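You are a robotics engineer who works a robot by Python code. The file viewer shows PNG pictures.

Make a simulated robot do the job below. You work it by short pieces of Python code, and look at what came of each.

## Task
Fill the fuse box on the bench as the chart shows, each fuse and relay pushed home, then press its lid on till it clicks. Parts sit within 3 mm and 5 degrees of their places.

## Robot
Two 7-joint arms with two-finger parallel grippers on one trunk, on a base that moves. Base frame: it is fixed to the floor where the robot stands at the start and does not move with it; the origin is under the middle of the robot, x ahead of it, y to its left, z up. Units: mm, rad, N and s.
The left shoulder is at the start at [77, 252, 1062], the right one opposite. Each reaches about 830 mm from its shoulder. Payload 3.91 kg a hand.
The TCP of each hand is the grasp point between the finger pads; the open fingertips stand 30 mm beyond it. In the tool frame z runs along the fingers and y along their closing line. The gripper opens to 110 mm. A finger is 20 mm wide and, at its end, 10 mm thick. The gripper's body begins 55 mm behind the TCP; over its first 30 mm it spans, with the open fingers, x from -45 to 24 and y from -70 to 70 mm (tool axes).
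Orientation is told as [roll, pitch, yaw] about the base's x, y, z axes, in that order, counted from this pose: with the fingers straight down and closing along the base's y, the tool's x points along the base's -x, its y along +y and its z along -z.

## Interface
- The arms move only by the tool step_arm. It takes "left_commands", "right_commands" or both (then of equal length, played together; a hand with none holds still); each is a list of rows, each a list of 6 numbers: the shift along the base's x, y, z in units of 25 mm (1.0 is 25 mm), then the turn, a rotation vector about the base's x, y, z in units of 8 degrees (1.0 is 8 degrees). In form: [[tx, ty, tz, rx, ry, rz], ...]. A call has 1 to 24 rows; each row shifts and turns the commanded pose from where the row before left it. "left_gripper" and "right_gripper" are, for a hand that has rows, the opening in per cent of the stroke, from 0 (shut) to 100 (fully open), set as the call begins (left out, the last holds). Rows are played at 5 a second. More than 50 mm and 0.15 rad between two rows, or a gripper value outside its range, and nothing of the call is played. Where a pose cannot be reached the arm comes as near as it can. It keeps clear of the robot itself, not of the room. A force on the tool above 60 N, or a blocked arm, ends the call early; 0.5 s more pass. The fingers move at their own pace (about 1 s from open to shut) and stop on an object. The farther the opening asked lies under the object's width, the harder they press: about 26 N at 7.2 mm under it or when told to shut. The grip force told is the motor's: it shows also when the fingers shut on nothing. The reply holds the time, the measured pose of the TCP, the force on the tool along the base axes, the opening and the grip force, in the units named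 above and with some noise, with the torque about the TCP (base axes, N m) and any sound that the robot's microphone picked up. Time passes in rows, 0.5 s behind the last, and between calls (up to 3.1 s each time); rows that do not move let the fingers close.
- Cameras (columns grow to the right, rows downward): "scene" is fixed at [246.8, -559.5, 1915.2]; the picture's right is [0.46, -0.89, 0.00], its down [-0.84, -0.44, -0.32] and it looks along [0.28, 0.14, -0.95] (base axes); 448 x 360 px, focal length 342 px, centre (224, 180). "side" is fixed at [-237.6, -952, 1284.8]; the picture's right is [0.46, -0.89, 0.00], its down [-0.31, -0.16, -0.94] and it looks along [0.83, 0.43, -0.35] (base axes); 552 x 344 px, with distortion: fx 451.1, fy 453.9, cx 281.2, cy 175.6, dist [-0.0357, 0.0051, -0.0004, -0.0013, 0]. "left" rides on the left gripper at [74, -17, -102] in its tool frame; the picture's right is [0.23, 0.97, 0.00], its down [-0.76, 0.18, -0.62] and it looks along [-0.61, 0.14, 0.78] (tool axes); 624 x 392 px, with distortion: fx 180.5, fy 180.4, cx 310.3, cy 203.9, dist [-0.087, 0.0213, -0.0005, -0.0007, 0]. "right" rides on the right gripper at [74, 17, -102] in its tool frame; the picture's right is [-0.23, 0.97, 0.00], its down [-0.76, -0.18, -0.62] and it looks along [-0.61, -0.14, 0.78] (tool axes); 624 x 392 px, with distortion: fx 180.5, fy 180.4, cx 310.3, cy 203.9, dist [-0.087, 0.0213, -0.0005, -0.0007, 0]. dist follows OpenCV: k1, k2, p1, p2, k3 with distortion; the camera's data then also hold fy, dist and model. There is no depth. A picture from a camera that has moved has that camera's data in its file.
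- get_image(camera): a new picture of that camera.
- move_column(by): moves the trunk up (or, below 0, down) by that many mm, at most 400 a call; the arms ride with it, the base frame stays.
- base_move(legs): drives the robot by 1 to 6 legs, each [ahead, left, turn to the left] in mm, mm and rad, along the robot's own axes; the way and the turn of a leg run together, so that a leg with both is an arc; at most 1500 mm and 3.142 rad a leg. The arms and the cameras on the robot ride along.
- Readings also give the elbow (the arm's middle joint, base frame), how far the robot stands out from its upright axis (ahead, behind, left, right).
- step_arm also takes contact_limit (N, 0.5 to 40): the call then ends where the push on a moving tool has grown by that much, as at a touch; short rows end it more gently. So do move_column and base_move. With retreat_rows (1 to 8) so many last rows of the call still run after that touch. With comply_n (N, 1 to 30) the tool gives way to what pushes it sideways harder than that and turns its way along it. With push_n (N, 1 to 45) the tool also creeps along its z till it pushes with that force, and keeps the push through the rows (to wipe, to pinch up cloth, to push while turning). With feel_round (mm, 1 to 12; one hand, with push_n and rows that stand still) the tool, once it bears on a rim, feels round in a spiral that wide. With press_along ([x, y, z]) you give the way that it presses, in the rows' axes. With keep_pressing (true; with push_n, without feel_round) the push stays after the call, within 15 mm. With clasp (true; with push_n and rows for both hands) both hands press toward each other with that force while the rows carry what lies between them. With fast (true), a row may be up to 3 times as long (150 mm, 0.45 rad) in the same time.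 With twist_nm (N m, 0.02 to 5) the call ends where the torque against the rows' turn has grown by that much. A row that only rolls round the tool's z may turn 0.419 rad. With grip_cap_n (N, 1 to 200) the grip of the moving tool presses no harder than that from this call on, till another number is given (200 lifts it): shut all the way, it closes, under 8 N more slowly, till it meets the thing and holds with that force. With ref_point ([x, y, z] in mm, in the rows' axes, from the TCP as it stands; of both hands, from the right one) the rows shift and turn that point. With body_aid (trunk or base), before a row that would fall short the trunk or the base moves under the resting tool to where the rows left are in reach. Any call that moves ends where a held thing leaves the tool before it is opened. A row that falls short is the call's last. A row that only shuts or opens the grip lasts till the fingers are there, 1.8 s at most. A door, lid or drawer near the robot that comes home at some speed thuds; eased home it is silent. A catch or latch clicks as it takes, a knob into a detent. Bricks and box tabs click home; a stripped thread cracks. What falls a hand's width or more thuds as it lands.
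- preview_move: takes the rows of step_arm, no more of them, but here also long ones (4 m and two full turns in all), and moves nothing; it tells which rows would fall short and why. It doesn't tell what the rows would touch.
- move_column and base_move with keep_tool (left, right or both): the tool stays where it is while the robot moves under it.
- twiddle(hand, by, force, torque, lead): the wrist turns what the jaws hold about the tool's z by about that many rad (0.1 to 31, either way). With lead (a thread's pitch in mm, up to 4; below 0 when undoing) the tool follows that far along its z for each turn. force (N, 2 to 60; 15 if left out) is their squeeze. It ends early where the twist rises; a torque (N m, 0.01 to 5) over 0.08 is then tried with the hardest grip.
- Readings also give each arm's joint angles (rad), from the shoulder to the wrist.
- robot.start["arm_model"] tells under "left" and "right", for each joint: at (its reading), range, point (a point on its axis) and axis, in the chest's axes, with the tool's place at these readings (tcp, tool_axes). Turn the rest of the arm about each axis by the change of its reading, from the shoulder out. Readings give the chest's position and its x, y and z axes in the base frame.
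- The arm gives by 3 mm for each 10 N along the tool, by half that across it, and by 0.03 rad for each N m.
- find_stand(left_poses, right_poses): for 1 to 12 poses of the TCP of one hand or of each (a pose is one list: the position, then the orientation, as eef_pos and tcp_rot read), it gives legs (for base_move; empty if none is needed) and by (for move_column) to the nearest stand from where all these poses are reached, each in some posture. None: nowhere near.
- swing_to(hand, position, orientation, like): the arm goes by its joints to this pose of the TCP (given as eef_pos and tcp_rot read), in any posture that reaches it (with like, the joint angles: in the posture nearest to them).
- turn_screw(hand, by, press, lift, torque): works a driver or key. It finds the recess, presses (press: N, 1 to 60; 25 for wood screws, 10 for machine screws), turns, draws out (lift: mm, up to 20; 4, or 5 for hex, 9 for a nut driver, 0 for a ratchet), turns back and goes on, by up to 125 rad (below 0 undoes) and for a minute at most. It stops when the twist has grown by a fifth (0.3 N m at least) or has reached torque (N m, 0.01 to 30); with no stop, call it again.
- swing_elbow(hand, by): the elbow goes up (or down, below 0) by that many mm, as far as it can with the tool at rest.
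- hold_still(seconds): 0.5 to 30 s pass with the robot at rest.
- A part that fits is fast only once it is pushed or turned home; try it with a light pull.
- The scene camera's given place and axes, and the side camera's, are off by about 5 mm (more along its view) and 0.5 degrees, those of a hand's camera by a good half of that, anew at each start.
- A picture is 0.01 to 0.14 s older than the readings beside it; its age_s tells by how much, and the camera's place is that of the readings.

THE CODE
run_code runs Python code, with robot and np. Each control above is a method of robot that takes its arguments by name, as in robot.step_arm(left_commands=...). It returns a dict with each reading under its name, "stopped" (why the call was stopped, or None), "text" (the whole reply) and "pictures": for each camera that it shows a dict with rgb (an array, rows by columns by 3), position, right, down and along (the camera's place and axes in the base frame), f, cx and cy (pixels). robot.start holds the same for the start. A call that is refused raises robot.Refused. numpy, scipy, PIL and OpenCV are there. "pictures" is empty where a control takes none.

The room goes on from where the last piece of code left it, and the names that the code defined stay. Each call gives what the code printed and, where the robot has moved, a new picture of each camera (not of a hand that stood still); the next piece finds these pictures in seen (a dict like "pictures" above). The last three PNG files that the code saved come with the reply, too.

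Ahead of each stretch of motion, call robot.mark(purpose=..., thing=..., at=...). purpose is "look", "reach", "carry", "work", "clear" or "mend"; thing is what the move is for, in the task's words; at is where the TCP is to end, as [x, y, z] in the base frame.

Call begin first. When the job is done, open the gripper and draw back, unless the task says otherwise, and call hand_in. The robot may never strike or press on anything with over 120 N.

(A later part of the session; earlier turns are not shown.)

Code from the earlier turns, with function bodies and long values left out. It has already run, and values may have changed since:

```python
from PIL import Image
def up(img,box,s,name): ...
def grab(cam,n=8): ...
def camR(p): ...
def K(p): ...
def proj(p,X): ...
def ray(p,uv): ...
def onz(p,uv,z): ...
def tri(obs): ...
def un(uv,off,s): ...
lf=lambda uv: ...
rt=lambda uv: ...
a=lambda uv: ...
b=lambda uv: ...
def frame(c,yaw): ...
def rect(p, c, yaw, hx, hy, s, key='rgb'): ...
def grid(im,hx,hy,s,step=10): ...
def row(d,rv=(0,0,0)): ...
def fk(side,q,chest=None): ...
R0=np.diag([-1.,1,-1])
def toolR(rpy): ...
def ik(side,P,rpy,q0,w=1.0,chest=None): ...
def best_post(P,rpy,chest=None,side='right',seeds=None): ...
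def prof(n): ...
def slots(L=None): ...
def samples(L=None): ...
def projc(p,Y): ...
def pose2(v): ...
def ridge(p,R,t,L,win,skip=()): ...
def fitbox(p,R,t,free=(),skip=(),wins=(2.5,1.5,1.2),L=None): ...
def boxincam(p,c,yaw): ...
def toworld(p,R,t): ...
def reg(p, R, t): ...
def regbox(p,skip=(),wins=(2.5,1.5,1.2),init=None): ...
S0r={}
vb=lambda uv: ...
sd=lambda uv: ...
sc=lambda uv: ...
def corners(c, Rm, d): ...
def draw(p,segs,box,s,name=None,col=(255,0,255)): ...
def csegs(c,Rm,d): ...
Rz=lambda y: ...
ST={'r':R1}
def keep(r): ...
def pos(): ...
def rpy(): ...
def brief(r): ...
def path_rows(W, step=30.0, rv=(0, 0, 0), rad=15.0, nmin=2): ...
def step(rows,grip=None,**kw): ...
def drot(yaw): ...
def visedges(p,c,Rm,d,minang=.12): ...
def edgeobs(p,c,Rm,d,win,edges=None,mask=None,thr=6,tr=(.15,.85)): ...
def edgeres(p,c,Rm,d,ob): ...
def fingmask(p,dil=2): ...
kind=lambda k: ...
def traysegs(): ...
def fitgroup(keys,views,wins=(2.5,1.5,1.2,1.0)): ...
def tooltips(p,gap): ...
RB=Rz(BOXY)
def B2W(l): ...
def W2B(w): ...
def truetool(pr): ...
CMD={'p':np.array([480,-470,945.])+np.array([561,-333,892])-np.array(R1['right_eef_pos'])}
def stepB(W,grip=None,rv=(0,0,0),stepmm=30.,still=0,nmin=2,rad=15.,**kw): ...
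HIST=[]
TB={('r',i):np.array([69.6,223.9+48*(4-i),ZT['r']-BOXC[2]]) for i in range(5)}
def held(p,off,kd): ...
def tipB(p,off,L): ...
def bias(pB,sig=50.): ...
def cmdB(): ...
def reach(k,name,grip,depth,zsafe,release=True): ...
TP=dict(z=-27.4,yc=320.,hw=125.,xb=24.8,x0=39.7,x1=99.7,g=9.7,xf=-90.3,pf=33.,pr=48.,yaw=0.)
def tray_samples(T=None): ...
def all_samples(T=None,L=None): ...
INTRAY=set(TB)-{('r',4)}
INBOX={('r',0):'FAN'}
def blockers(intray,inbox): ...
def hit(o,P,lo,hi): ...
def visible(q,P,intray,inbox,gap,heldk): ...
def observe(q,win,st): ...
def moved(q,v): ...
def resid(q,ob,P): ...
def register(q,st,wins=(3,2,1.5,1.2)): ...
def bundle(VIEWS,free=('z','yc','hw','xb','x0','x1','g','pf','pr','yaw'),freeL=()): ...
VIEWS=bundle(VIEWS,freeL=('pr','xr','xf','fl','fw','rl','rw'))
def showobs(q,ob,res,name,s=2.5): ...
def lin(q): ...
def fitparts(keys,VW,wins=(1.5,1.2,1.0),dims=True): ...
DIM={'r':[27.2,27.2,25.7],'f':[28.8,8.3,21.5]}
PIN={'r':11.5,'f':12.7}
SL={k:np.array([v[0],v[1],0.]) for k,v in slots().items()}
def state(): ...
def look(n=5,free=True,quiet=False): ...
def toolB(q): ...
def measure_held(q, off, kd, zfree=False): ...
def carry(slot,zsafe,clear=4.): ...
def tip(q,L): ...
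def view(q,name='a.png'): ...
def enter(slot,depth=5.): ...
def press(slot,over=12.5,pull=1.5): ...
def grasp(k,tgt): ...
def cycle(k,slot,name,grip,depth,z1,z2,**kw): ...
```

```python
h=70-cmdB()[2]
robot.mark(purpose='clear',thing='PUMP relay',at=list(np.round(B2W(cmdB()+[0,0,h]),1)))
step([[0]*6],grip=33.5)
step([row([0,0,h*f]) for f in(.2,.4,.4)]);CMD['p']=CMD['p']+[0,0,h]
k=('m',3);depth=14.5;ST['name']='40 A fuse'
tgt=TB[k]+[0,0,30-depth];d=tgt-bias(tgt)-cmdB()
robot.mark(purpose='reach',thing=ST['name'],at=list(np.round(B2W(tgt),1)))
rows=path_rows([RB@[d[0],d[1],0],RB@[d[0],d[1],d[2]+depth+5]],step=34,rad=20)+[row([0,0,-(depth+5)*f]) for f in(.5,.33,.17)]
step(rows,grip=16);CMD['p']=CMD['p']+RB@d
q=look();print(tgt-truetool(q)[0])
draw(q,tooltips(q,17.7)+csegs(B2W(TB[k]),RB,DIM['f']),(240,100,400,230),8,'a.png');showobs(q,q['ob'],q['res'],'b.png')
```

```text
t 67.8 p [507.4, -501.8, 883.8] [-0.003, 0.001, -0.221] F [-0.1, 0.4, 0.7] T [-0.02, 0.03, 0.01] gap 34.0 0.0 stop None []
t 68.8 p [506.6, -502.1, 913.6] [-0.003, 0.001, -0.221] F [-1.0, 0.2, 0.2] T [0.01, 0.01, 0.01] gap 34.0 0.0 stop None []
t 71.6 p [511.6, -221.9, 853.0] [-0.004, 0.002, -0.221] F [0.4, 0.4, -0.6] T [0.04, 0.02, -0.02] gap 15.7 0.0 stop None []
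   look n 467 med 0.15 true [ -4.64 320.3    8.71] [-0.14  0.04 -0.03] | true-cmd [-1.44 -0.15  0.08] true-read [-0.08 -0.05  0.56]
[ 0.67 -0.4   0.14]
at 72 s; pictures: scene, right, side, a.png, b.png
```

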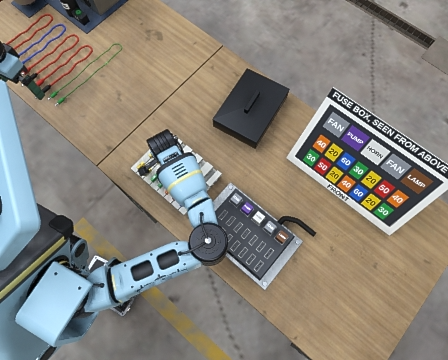

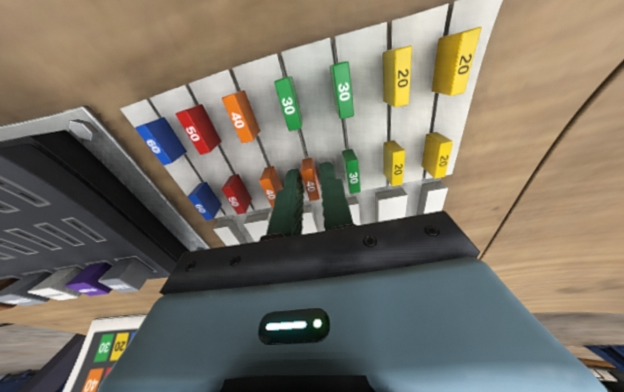

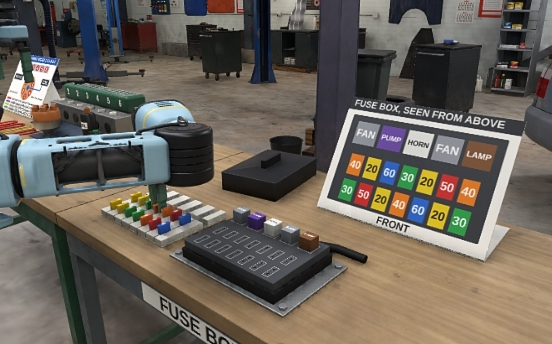

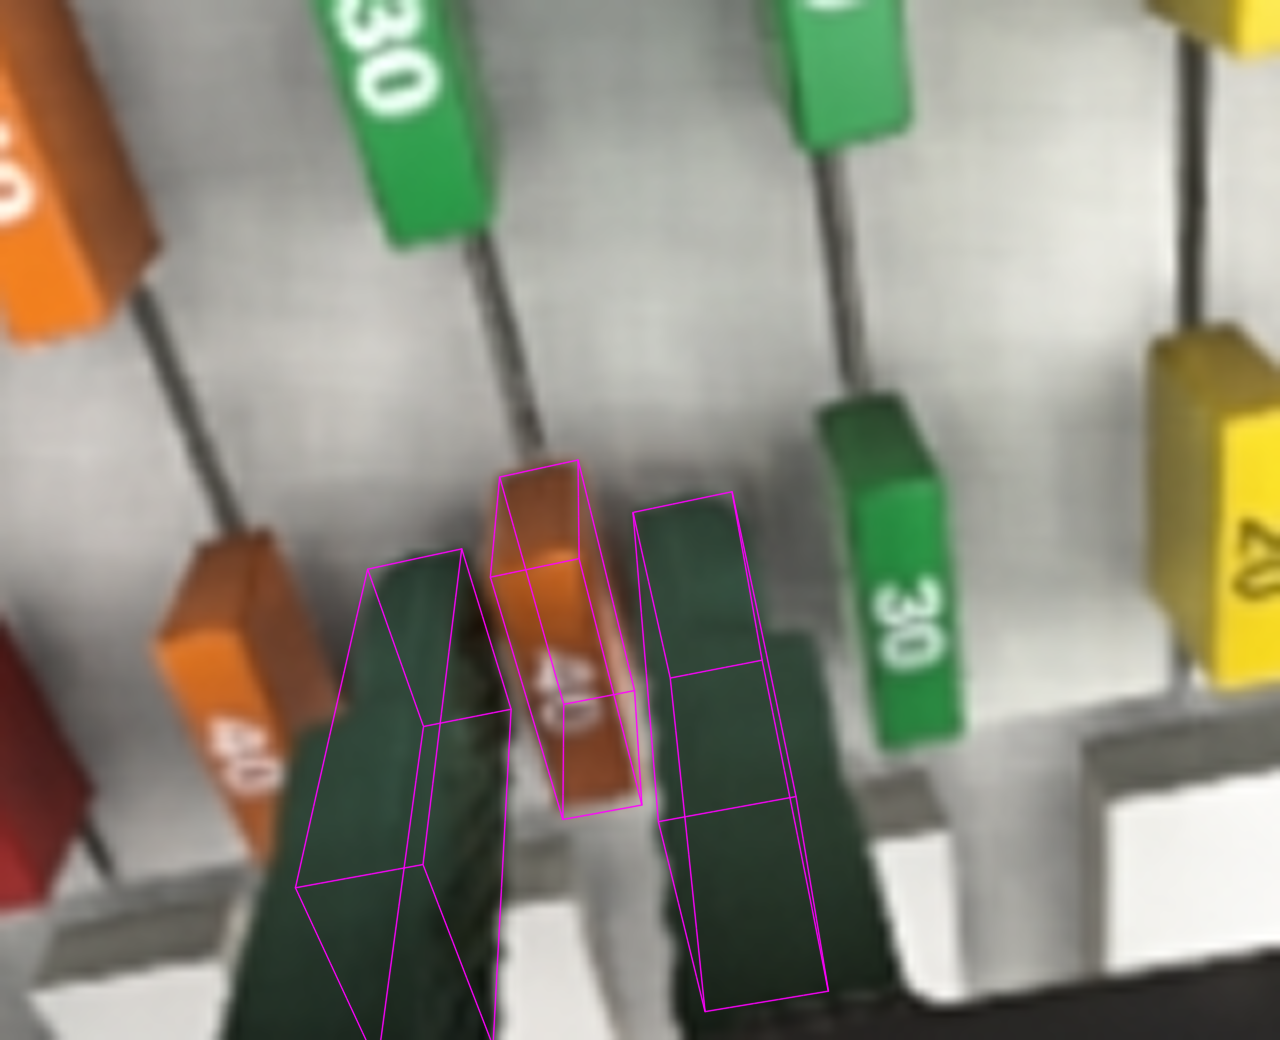

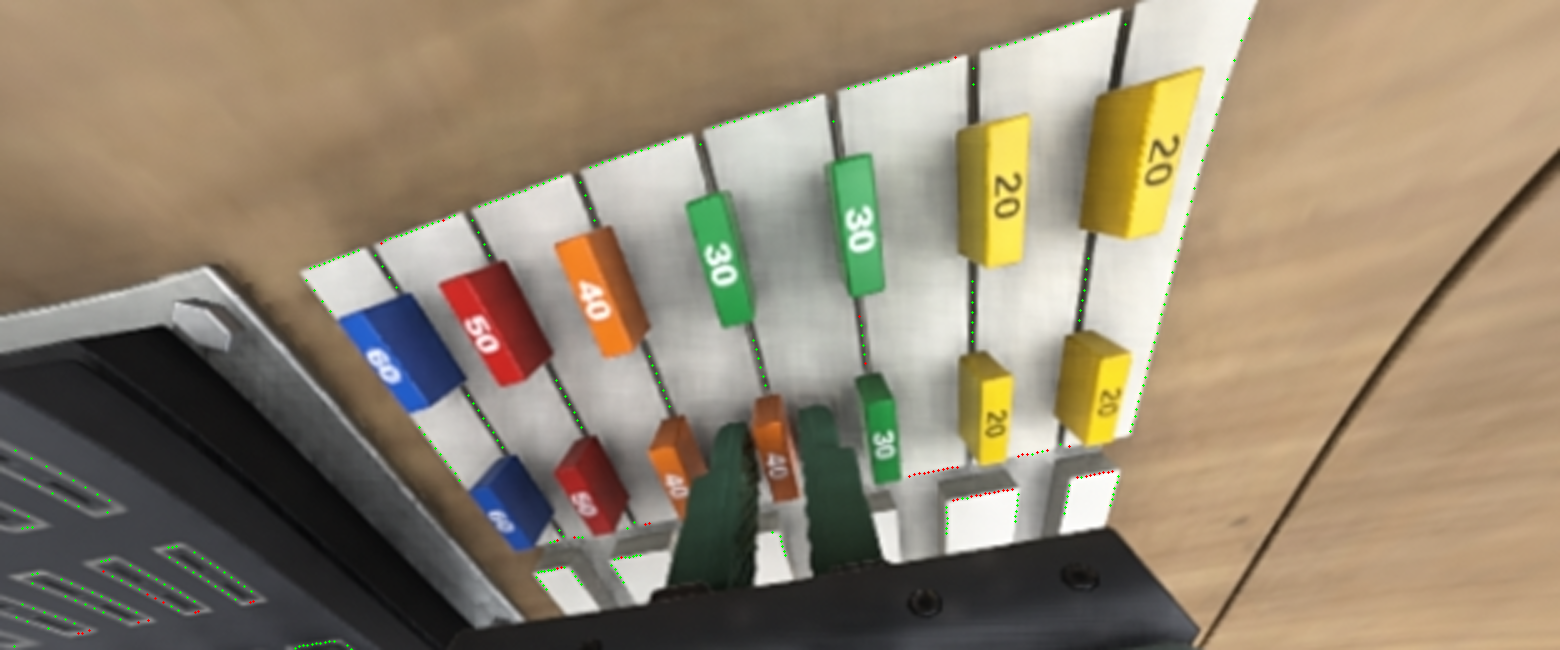

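```python
VIEWS.append((q,state()))
TP['xf']=-91.3
VIEWS[-1]=(register(*VIEWS[-1])[0],VIEWS[-1][1])
VIEWS=bundle(VIEWS,free=('z','yc','hw','xb','x0','x1','g','pf','pr','yaw','xf'))
VIEWS=bundle(VIEWS,free=('z','yc','hw','xb','x0','x1','g','pf','pr','yaw','xf'))
HIST.pop();q=look();showobs(q,q['ob'],q['res'],'b.png')
VIEWS[-1]=(q,state())
v=fitparts([('m',i) for i in range(7)],VIEWS)
v=fitparts([('f',i) for i in range(7)],VIEWS)
v=fitparts([('m',i) for i in range(7)],VIEWS[-1:])
```

```text
{'z': -28.23, 'yc': 319.81, 'hw': 124.72, 'xb': 24.74, 'x0': 40.08, 'x1': 99.61, 'g': 10.02, 'xf': -89.7, 'pf': 32.96, 'pr': 47.99, 'yaw': -0.05} {'pf': 31.0, 'pr': 46.0, 'xr': 51.89, 'xm': -10.0, 'xf': -59.86, 'fl': 32.49, 'fw': 12.45, 'rl': 31.71, 'rw': 31.66} 0.07078379668584463 [856, 717, 506, 849, 737, 475, 414]
{'z': -28.24, 'yc': 319.84, 'hw': 124.74, 'xb': 24.74, 'x0': 40.09, 'x1': 99.63, 'g': 10.03, 'xf': -89.68, 'pf': 32.97, 'pr': 48.0, 'yaw': -0.05} {'pf': 31.0, 'pr': 46.0, 'xr': 51.89, 'xm': -10.0, 'xf': -59.86, 'fl': 32.49, 'fw': 12.45, 'rl': 31.71, 'rw': 31.66} 0.07031703397352725 [857, 715, 505, 851, 737, 470, 469]
   look n 467 med 0.09 true [ -4.01 320.33   8.66] [-0.13  0.09 -0.08] | true-cmd [-0.82 -0.13  0.03] true-read [ 0.55 -0.03  0.51]
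z,dims [-6.68 28.74  8.27 21.43] 0.21530219118735983 2810
[[ -3.87 418.86]
 [ -3.95 385.8 ]
 [ -3.91 353.03]
 [ -4.01 319.88]
 [ -3.98 286.94]
 [ -4.03 254.07]
 [ -4.04 220.93]]
z,dims [-6.76 28.88  8.59 21.07] 0.1846370390578013 758
[[-61.94 418.93]
 [-62.06 385.79]
 [-61.96 353.1 ]
 [-61.99 319.68]
 [-61.96 286.98]
 [-61.98 254.01]
 [-62.08 221.1 ]]
z,dims [-629.34  178.84   53.28  134.1 ] 0.17124878753194311 600
[[ 387.03  850.16]
 [ 386.65  641.53]
 [ 386.84  436.72]
 [ 386.66  227.26]
 [ 387.35   18.53]
 [ 385.89 -188.57]
 [ 385.78 -396.68]]
at 72 s; pictures: b.png
```

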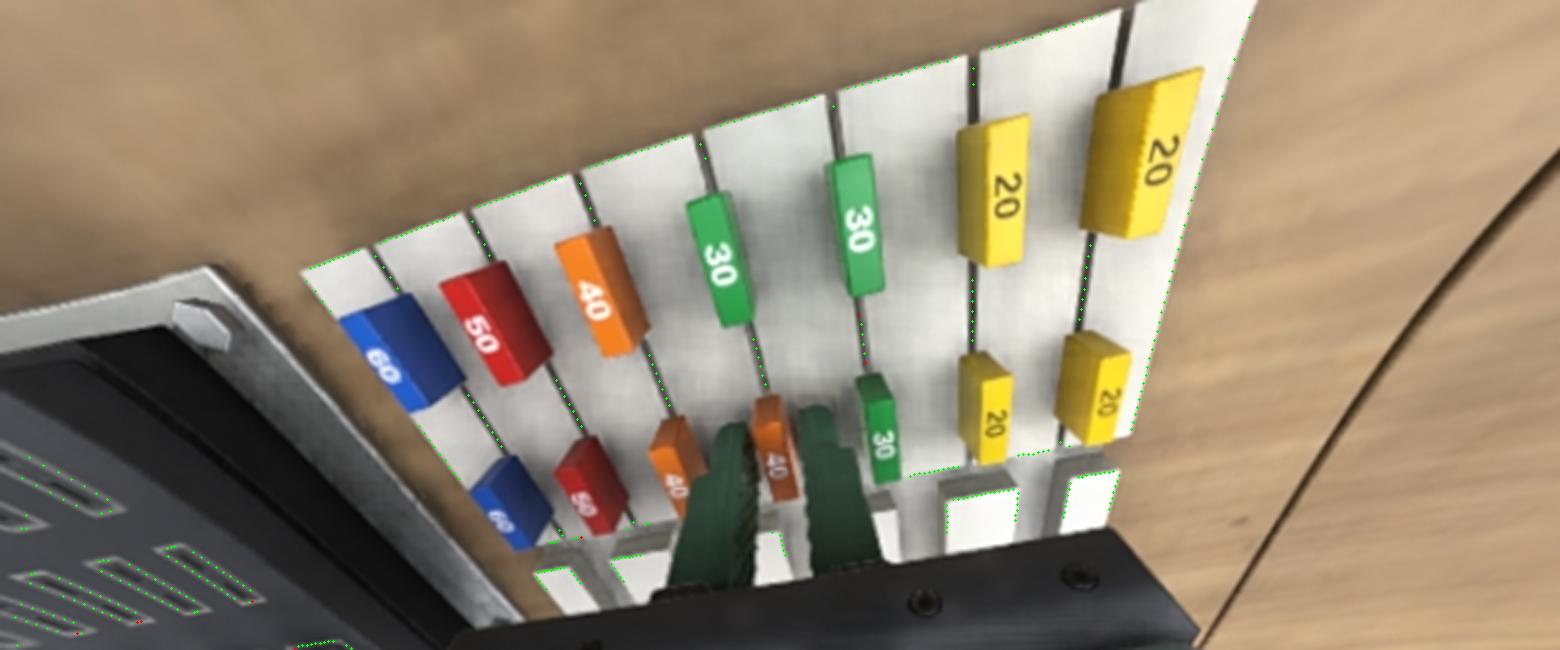

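```python
for i in range(7):TB['f',i][0]=-62.0
grasp(('m',3),tgt)
q=carry(('m',0),80,clear=5);view(q,'a.png')
print(SL['m',0]-tip(q,DIM['f'][2]+PIN['f']))
sv=grab('side',4);svr=dict(S0r['side']);svr['rgb']=sv['rgb']
t,a,Rtl=truetool(q);Rm=Rtl@R0;c=B2W(t)+Rm@ST['off']
sg=csegs(c,Rm,DIM['f'])
for s in(-1,1):sg+=csegs(c+Rm@[s*8.2,0,-21.5],Rm,(8,.8,12.7))
Image.fromarray(np.hstack([draw(svr,sg,(195,190,255,250),13),draw(svr,[],(195,190,255,250),13)])).save('b.png')
```

```text
t 72.2 p [511.6, -221.9, 853.2] [-0.004, 0.001, -0.221] F [0.1, -0.8, 1.7] T [0.01, -0.01, 0.01] gap 8.0 26.4 stop None []
   look n 483 med 0.09 true [ -4.03 320.35   8.84] [-0.12  0.06 -0.08] | true-cmd [-0.83 -0.11  0.21] true-read [ 0.53 -0.01  0.49]
   off [  0.07  -0.41 -15.49] held dx (array([-0.47, -0.  ]), [np.float64(0.81), np.float64(0.58), np.float64(-0.4)])
t 75.2 p [457.0, -442.5, 898.2] [-0.004, 0.002, -0.221] F [-0.1, -0.1, -0.6] T [0.02, 0.03, 0.01] gap 8.0 26.8 stop None []
   look n 901 med 0.07 true [-10.    92.37  53.74] [-0.13  0.14 -0.03] | true-cmd [-0.59 -0.82  0.13] true-read [-0.39 -0.79  0.39]
   held dx (array([-0.15, -0.  ]), [np.float64(0.27), np.float64(0.42), np.float64(-0.88)])
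[ 0.38  0.75 -4.05]
at 75 s; pictures: scene, right, side, a.png, b.png
```

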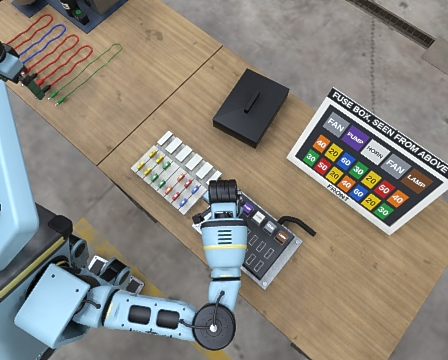

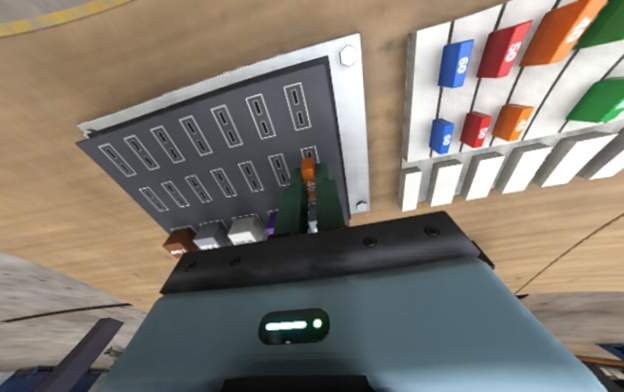

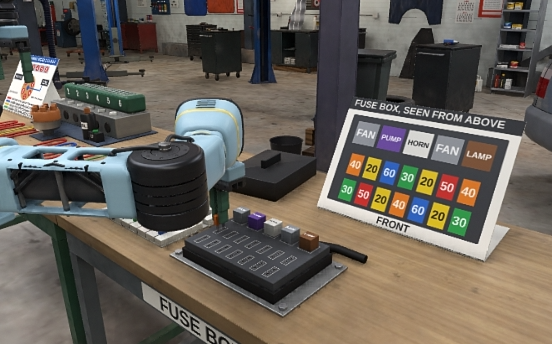

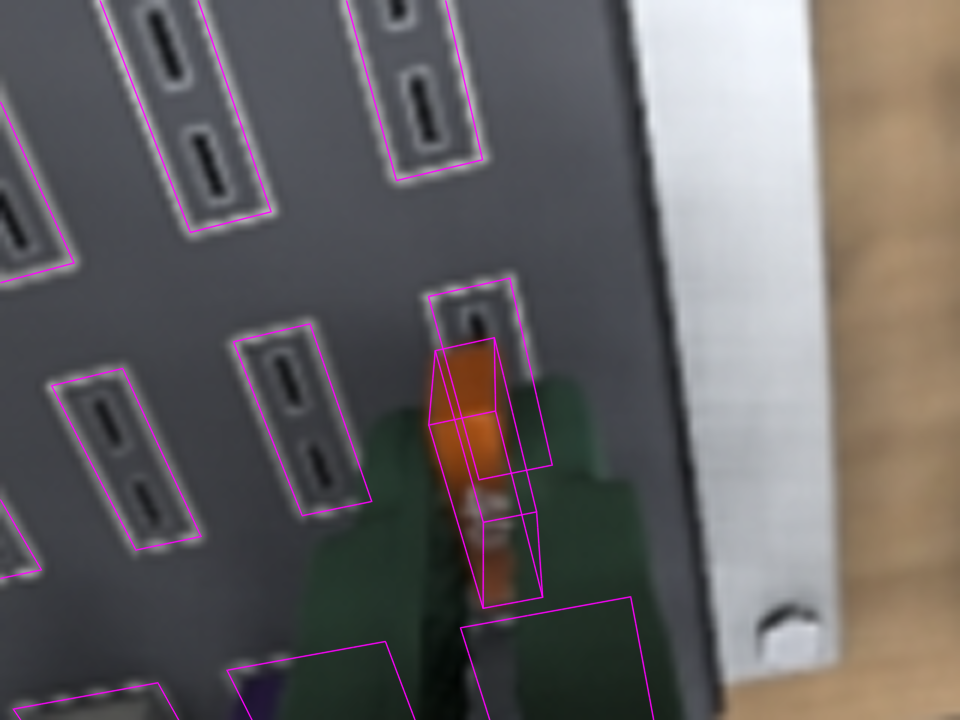

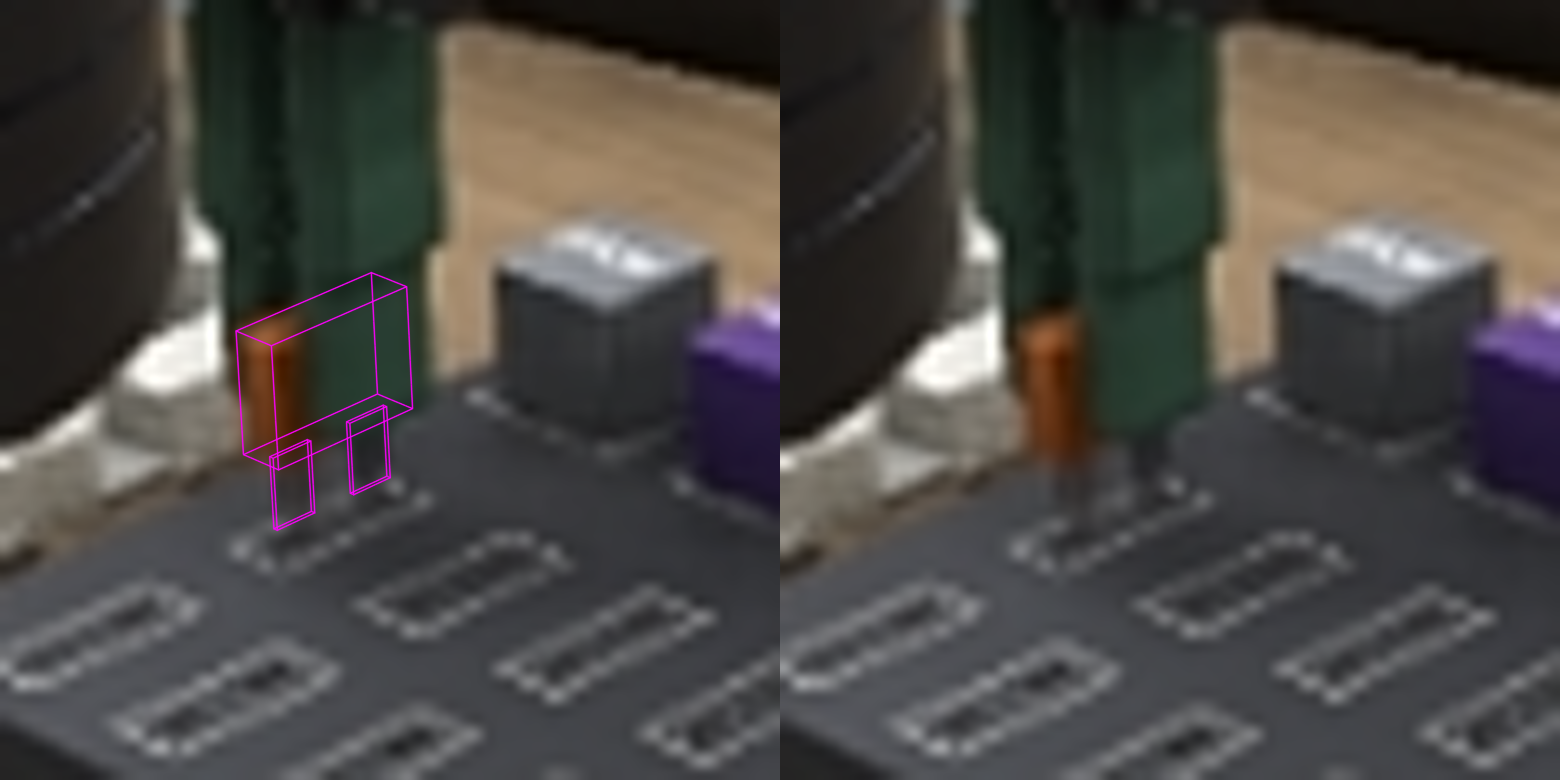

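```python
ST['off'][0]=-.05
ok=enter(('m',0)) and press(('m',0),over=11,pull=1.3);print(ok)
view(ST['q'],'a.png');
```

```text
aim error [ 0.17  0.75 -4.05]
t 76.4 p [457.2, -442.4, 890.0] [-0.004, 0.001, -0.221] F [-0.5, -0.1, 1.8] T [-0.02, 0.04, 0.01] gap 8.0 25.9 stop None []
   look n 842 med 0.07 true [-9.61 93.34 46.26] [-0.17  0.1  -0.02] | true-cmd [-0.33 -0.41  1.69] true-read [-0.18  0.04  1.11]
   pins [ 0.26  0.18 -3.43]
t 77.6 p [456.3, -440.8, 881.5] [-0.006, -0.005, -0.223] F [-2.5, -1.4, 21.0] T [-0.06, 0.16, 0.0] gap 8.0 25.7 stop None ['heard: snap']
t 78.4 p [456.5, -441.0, 881.6] [-0.006, 0.003, -0.222] F [0.2, 0.2, -3.6] T [0.01, -0.05, -0.02] gap 8.0 25.9 stop None []
   look n 803 med 0.08 true [-9.68 93.26 36.85] [-0.1   0.18 -0.02] | true-cmd [-0.4  -0.49 -1.44] true-read [ 0.74 -1.25  0.1 ]
   seat [ 0.15  0.19 -0.14] held (array([-0.6,  0. ]), [np.float64(0.44), np.float64(0.43), np.float64(1.16)]) pull -3.6
True
at 78 s; pictures: scene, right, side, a.png
```

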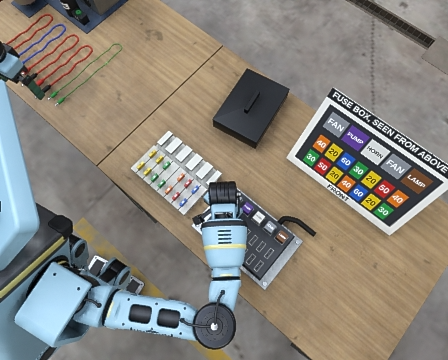

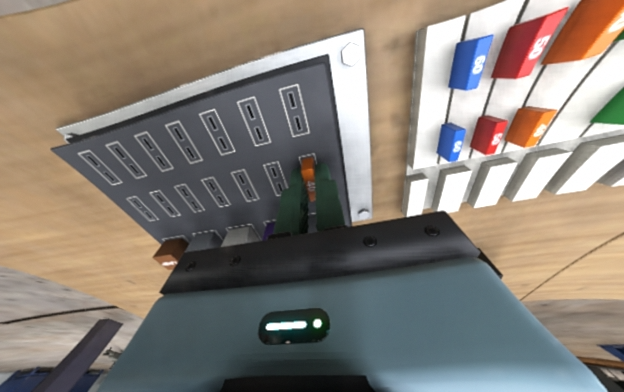

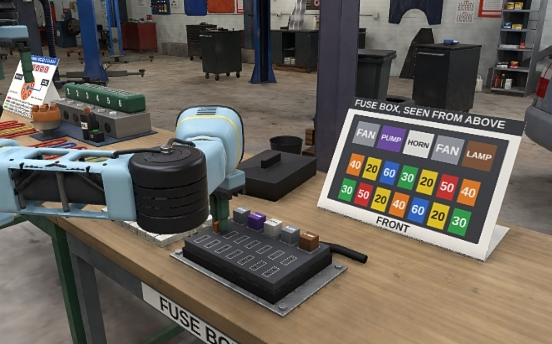

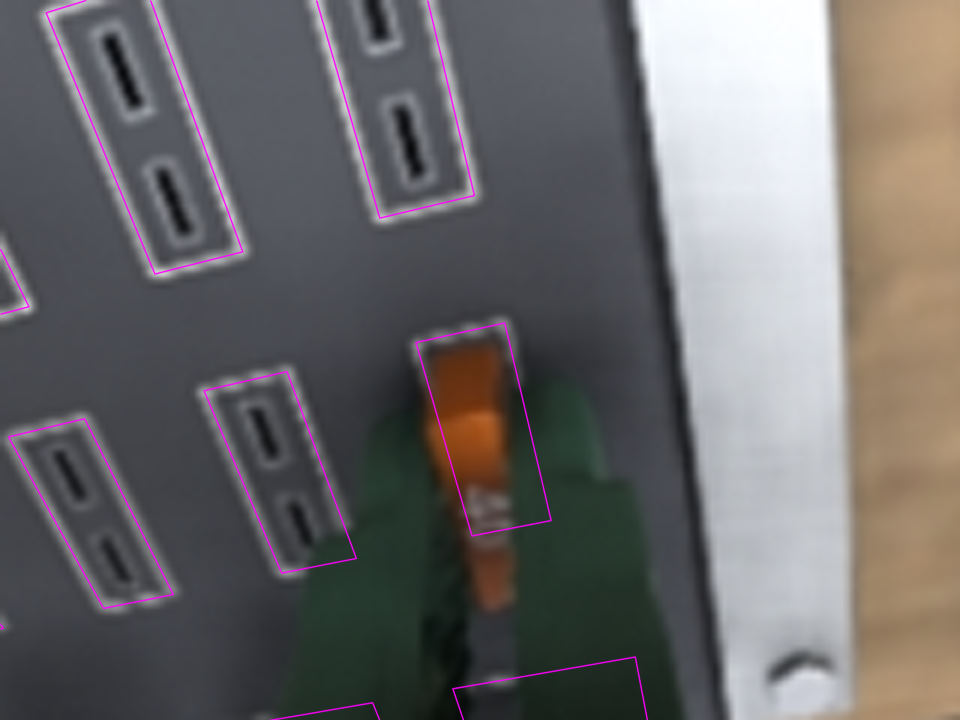

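```python
def grasp(k,tgt):
    q=ST['q'];e=tgt-truetool(q)[0];kd=kind(k)
    assert np.abs(e).max()<3,e
    e=np.where(np.abs(e)>[9,.7,9],e-.35*np.sign(e),0)
    ST['held']=kd;INTRAY.discard(k)
    step([row(RB@e)]+[[0]*6]*(2 if np.any(e) else 0),grip=0);CMD['p']=CMD['p']+RB@e
    q=look(free=False);t,Rm=toolB(q);off=Rm.T@(TB[k]-t)
    m=measure_held(q,off,kd);print('   off',off,'held dx',m);off[1]=-.17
    assert abs(ST['r']['right_finger_gap']-8)<1.5 and abs(m[0][0]+.35)<1.2
    off[0]+=.5*(m[0][0]+.2);ST['off']=off
    return off
CHART={'m':[40,20,60,30,20,50,40],'f':[30,50,20,40,60,20,30]};TRAYV={'m':[20,20,30,40,40,50,60],'f':[20,20,30,30,40,50,60]}
def fuse(k,slot):
    assert TRAYV[k[0]][k[1]]==CHART[slot[0]][slot[1]]
    return cycle(k,slot,'%d A fuse'%CHART[slot[0]][slot[1]],16,14.5,72,88,over=11.5,pull=1.3)
ok=fuse(('m',1),('m',1)) and fuse(('m',6),('m',2))
```

```text
t 79.4 p [456.5, -441.1, 881.8] [-0.004, 0.002, -0.222] F [0.1, -0.4, -0.1] T [-0.02, -0.01, 0.0] gap 15.9 0.1 stop None []
t 82.6 p [527.9, -156.7, 852.8] [-0.004, 0.002, -0.222] F [-0.2, 0.4, -0.2] T [0.0, -0.04, 0.01] gap 15.9 0.0 stop None []
   look n 403 med 0.08 true [ -3.62 386.31   9.29] [-0.09  0.09 -0.07] | true-cmd [-0.39 -0.    0.61] true-read [-0.71 -1.23  1.34]
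t 83.2 p [528.0, -156.7, 852.7] [-0.004, 0.002, -0.222] F [0.8, -0.4, 0.3] T [-0.05, 0.02, 0.0] gap 7.8 26.0 stop None []
   look n 408 med 0.08 true [ -3.61 386.3    9.21] [-0.09  0.09 -0.07] | true-cmd [-0.37 -0.02  0.53] true-read [-0.8  -1.26  1.36]
   off [ -0.34  -0.37 -15.86] held dx (array([-0.37, -0.  ]), [np.float64(0.51), np.float64(0.55), np.float64(-0.3)])
t 86.9 p [450.2, -471.4, 898.8] [-0.004, 0.002, -0.222] F [-0.3, 0.0, -0.5] T [-0.01, 0.0, 0.01] gap 7.8 25.9 stop None []
   look n 799 med 0.07 true [-9.72 62.02 53.66] [-0.06  0.08 -0.06] | true-cmd [-0.6  -0.48  0.25] true-read [ 0.2  -1.45 -0.29]
   held dx (array([-0.26, -0.  ]), [np.float64(0.48), np.float64(0.37), np.float64(-0.58)])
   aim error [ 0.21  0.21 -3.59]
t 88.0 p [450.1, -472.1, 890.6] [-0.004, 0.002, -0.222] F [0.0, -0.5, 3.3] T [-0.02, 0.0, 0.0] gap 7.8 25.9 stop None []
   look n 754 med 0.09 true [-9.73 62.24 46.12] [-0.08  0.1  -0.04] | true-cmd [-0.77 -0.41  1.31] true-read [ 0.13 -0.52  0.37]
   pins [-0.24  0.   -3.94]
t 89.3 p [450.0, -473.1, 881.1] [-0.004, -0.006, -0.225] F [-0.8, -0.8, 22.9] T [-0.03, 0.17, 0.05] gap 7.8 25.7 stop None ['heard: snap']
t 90.1 p [450.2, -473.2, 881.1] [-0.002, 0.0, -0.222] F [0.5, 0.0, -4.7] T [0.01, -0.07, -0.01] gap 7.8 25.8 stop None []
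   look n 723 med 0.08 true [-9.4  62.22 37.18] [-0.04  0.14 -0.02] | true-cmd [-0.43 -0.43 -1.48] true-read [0.13 0.51 0.93]
   seat [ 0.09  0.03 -0.18] held (array([-0.54,  0.  ]), [np.float64(0.4), np.float64(0.29), np.float64(1.3)]) pull -4.7
OK 20 A fuse ('m', 1)
t 91.1 p [450.2, -473.3, 881.3] [-0.002, 0.0, -0.222] F [-0.3, 0.0, 0.3] T [0.0, -0.02, -0.02] gap 16.2 0.1 stop None []
t 93.5 p [490.7, -317.7, 853.8] [-0.002, 0.0, -0.222] F [-0.5, 0.0, -0.1] T [-0.01, 0.01, 0.02] gap 16.2 0.1 stop None []
   look n 622 med 0.09 true [ -4.22 221.68   9.06] [-0.04  0.05 -0.05] | true-cmd [-0.83  0.01  0.43] true-read [-0.22 -0.63  0.11]
t 94.4 p [490.7, -317.8, 853.7] [-0.002, 0.0, -0.222] F [0.2, 0.0, 0.1] T [-0.01, -0.01, 0.01] gap 7.9 25.9 stop None []
   look n 623 med 0.09 true [ -4.21 221.65   9.02] [-0.04  0.05 -0.04] | true-cmd [-0.82  0.41  0.39] true-read [-0.22 -0.55  0.17]
   off [  0.25  -0.74 -15.67] held dx (array([-0.16, -0.  ]), [np.float64(0.87), np.float64(0.7), np.float64(-0.31)])
t 97.2 p [442.8, -501.5, 899.2] [-0.002, 0.0, -0.222] F [0.5, 0.5, -0.2] T [0.0, -0.03, 0.03] gap 7.9 25.7 stop None []
   look n 738 med 0.07 true [-10.25  32.01  54.23] [-0.05  0.08  0.01] | true-cmd [-0.47  0.45  0.85] true-read [ 0.31 -0.47 -0.12]
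   held dx (array([-0.26,  0.  ]), [np.float64(0.33), np.float64(0.18), np.float64(0.4)])
   aim error [ 0.04 -0.79 -4.36]
t 98.3 p [443.5, -501.7, 889.7] [-0.002, 0.0, -0.222] F [-0.7, -0.6, 3.5] T [0.05, 0.01, 0.02] gap 7.9 25.8 stop None []
   look n 692 med 0.08 true [-9.82 31.26 46.12] [-0.02  0.08 -0.02] | true-cmd [-0.08  0.3   2.09] true-read [ 0.01 -1.18  1.27]
   pins [ 0.38  0.07 -3.75]
t 99.5 p [442.9, -503.0, 881.1] [-0.003, -0.006, -0.225] F [-1.3, -1.9, 20.8] T [-0.06, 0.14, 0.03] gap 7.9 25.7 stop None ['heard: snap']
t 100.3 p [443.1, -503.1, 881.2] [-0.003, 0.0, -0.222] F [1.9, 0.5, -4.3] T [0.02, -0.08, -0.04] gap 7.9 25.9 stop None []
   look n 674 med 0.07 true [-9.89 31.19 36.99] [ 0.02  0.07 -0.  ] | true-cmd [-0.14  0.23 -1.48] true-read [0.02 0.21 0.64]
   seat [ 0.34  0.03 -0.18] held (array([-0.6,  0. ]), [np.float64(0.16), np.float64(0.45), np.float64(1.36)]) pull -4.3
OK 60 A fuse ('m', 2)
at 100 s; pictures: scene, right, side, a.png
```

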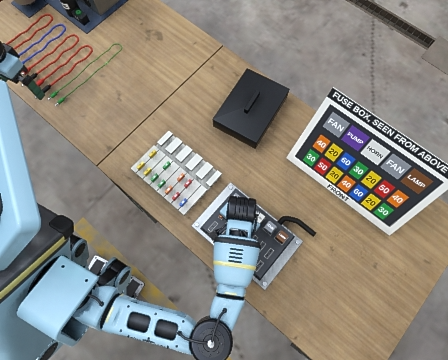

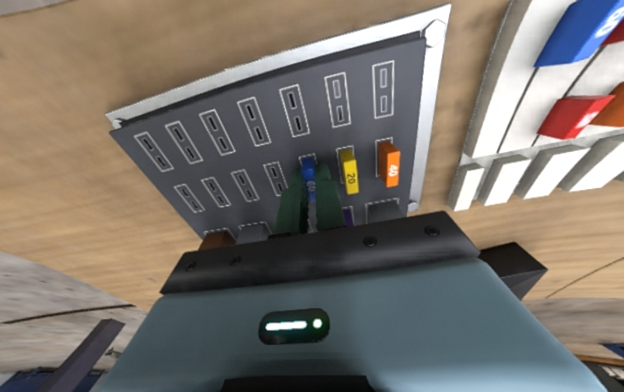

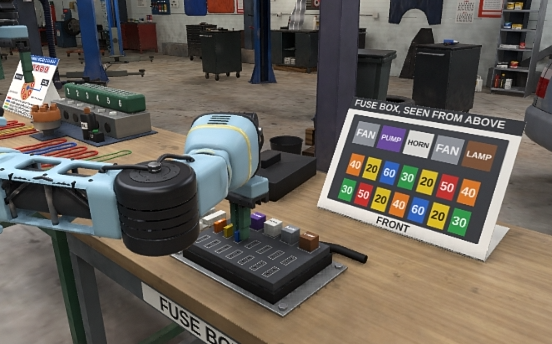

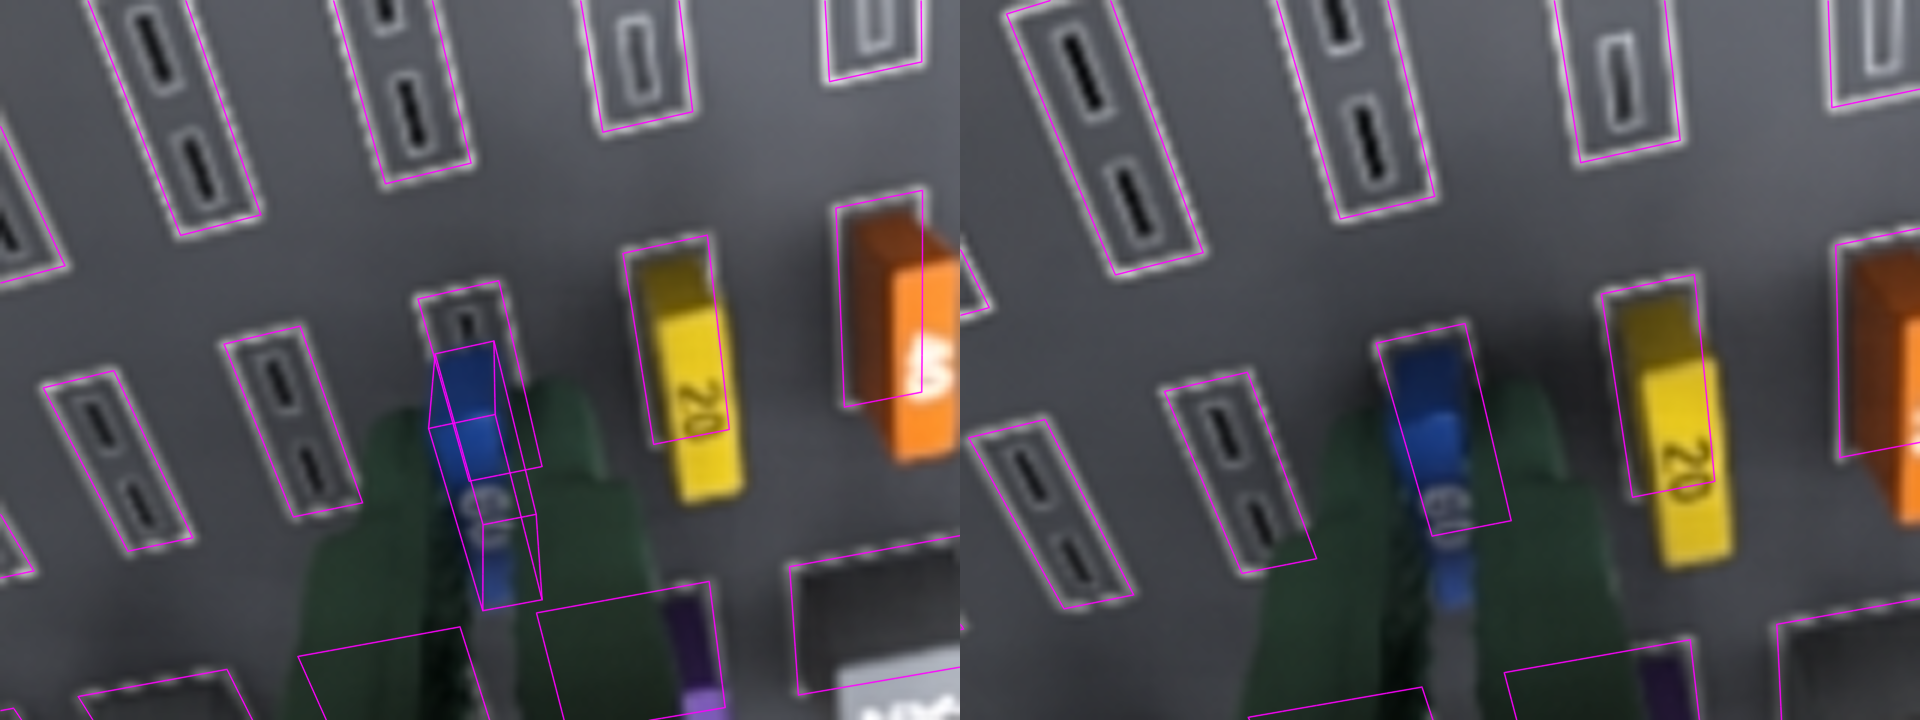

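```python
print(ST['r']['right_joint angles'],ST['r']['right_elbow'])
def step(rows,grip=None,**kw):
    if np.abs(np.array(rows)[:,:3]).sum()>3:
        pv=robot.preview_move(right_commands=rows)['text'];assert 'every row is in reach' in pv,pv
    if grip is not None: kw['right_gripper']=float(np.clip(grip/110*100,0,100))
    r=keep(robot.step_arm(right_commands=rows,**kw));brief(r);return r
ok=fuse(('m',2),('m',3)) and fuse(('m',0),('m',4))
print(ST['r']['right_joint angles'],ST['r']['right_elbow'])
```

```text
[1.88, 1.452, -1.265, 1.808, 1.552, -1.63, 0.572] [145.4, -577.0, 1054.6]
t 101.3 p [443.1, -503.2, 881.3] [-0.003, 0.0, -0.222] F [0.1, -0.1, -0.2] T [-0.01, -0.03, -0.01] gap 15.8 0.2 stop None []
t 104.7 p [519.4, -190.0, 854.2] [-0.005, 0.001, -0.222] F [-0.3, -0.1, 0.7] T [0.0, 0.0, 0.02] gap 15.8 0.0 stop None []
   look n 434 med 0.08 true [ -4.21 352.7    9.37] [-0.05 -0.01 -0.07] | true-cmd [-0.89 -0.43  0.8 ] true-read [-0.29 -0.49  0.02]
t 105.2 p [519.4, -190.1, 854.2] [-0.005, 0.001, -0.222] F [-0.1, -0.2, -0.2] T [0.0, -0.01, -0.01] gap 8.0 25.5 stop None []
   look n 444 med 0.08 true [ -4.22 352.61   9.29] [-0.05 -0.01 -0.07] | true-cmd [-0.91 -0.52  0.73] true-read [-0.32 -0.48 -0.06]
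   off [  0.25   0.3  -15.94] held dx (array([-0.05, -0.  ]), [np.float64(0.5), np.float64(0.95), np.float64(-0.28)])
t 108.9 p [435.5, -533.6, 898.9] [-0.005, 0.001, -0.222] F [-1.6, -0.2, 0.9] T [-0.04, 0.01, -0.02] gap 8.0 26.2 stop None []
   look n 664 med 0.07 true [-10.41   0.06  54.84] [-0.05  0.08 -0.01] | true-cmd [-0.54 -0.25  1.24] true-read [0.25 0.5  0.79]
   held dx (array([-0.02, -0.  ]), [np.float64(0.63), np.float64(0.12), np.float64(-0.14)])
   aim error [ 0.15  0.16 -4.7 ]
t 110.1 p [434.8, -533.3, 890.9] [-0.005, 0.0, -0.222] F [1.4, -0.5, 3.5] T [-0.02, 0.0, 0.0] gap 8.0 26.0 stop None []
   look n 630 med 0.07 true [-10.51   0.35  46.56] [-0.11 -0.02 -0.02] | true-cmd [-0.76 -0.07  2.65] true-read [0.9  0.66 0.51]
   pins [-0.16  0.09 -3.58]
t 111.4 p [436.2, -532.0, 882.0] [-0.006, -0.007, -0.225] F [-0.1, -3.8, 23.6] T [-0.09, 0.11, -0.01] gap 8.0 26.3 stop None ['heard: snap']
t 112.2 p [436.5, -532.1, 882.1] [-0.004, -0.003, -0.221] F [1.7, -2.2, -4.5] T [-0.08, -0.05, 0.01] gap 8.0 26.3 stop None []
   look n 602 med 0.07 true [-10.14   0.34  37.21] [-0.12  0.01 -0.04] | true-cmd [-0.38 -0.08 -1.53] true-read [-0.12 -0.9  -0.04]
   seat [ 0.18  0.09 -0.23] held (array([-0.81,  0.  ]), [np.float64(0.77), np.float64(0.57), np.float64(1.3)]) pull -4.5
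OK 30 A fuse ('m', 3)
t 113.3 p [436.3, -531.8, 882.3] [-0.003, -0.003, -0.221] F [0.2, -0.7, 0.1] T [-0.02, 0.01, 0.03] gap 15.7 0.1 stop None []
t 117.1 p [533.2, -124.2, 853.6] [-0.003, -0.001, -0.221] F [0.5, -0.4, 0.0] T [0.0, -0.01, 0.01] gap 15.7 0.1 stop None []
   look n 442 med 0.07 true [ -5.22 419.84   9.07] [-0.1   0.04 -0.07] | true-cmd [-1.87  0.66  0.73] true-read [-0.38 -0.58  0.32]
t 118.1 p [533.9, -124.9, 852.5] [-0.003, -0.003, -0.221] F [0.3, 0.2, -0.5] T [0.03, 0.03, 0.02] gap 8.0 26.7 stop None []
   look n 442 med 0.07 true [ -4.54 418.97   8.91] [-0.07  0.02 -0.08] | true-cmd [-1.19  0.38  0.57] true-read [-0.53 -0.91  1.26]
   off [  0.57  -0.05 -15.56] held dx (array([ 0.26, -0.  ]), [np.float64(0.07), np.float64(-0.08), np.float64(-1.06)])
t 122.4 p [428.9, -563.6, 899.1] [-0.003, -0.003, -0.221] F [0.7, 0.0, -0.2] T [0.02, 0.04, 0.01] gap 8.0 25.7 stop None []
   look n 582 med 0.07 true [-10.9  -30.69  54.69] [-0.06  0.01 -0.01] | true-cmd [-0.55 -0.03  1.58] true-read [-0.36  0.47  0.44]
   held dx (array([ 0.03, -0.  ]), [np.float64(0.19), np.float64(0.24), np.float64(-1.02)])
   aim error [ 0.11 -0.09 -4.93]
t 123.7 p [428.3, -562.6, 889.8] [-0.003, -0.003, -0.221] F [0.6, -0.4, 2.9] T [-0.02, 0.02, 0.05] gap 8.0 26.2 stop None []
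   look n 545 med 0.08 true [-10.95 -30.72  45.54] [-0.09  0.   -0.03] | true-cmd [-0.68  0.01  2.36] true-read [ 0.4  -0.4   0.59]
   pins [-0.14  0.04 -4.22]
t 124.9 p [427.6, -562.1, 881.9] [-0.005, -0.007, -0.223] F [-0.9, -1.2, 21.5] T [-0.05, 0.1, 0.02] gap 8.0 25.9 stop None ['heard: snap']
t 125.7 p [427.8, -562.2, 882.0] [-0.002, -0.002, -0.222] F [1.0, 1.8, -5.0] T [-0.02, -0.05, -0.01] gap 8.0 25.8 stop None []
   look n 520 med 0.07 true [-10.97 -30.78  36.81] [-0.01  0.02 -0.02] | true-cmd [-0.7  -0.05 -1.55] true-read [ 0.96 -0.75 -0.34]
   seat [-0.17  0.04 -0.25] held (array([-0.32,  0.  ]), [np.float64(0.33), np.float64(-0.2), np.float64(1.01)]) pull -5.0
OK 20 A fuse ('m', 4)
[1.857, 1.527, -1.269, 1.695, 1.559, -1.6, 0.389] [118.1, -582.1, 1062.6]
at 126 s; pictures: scene, right, side, a.png
```

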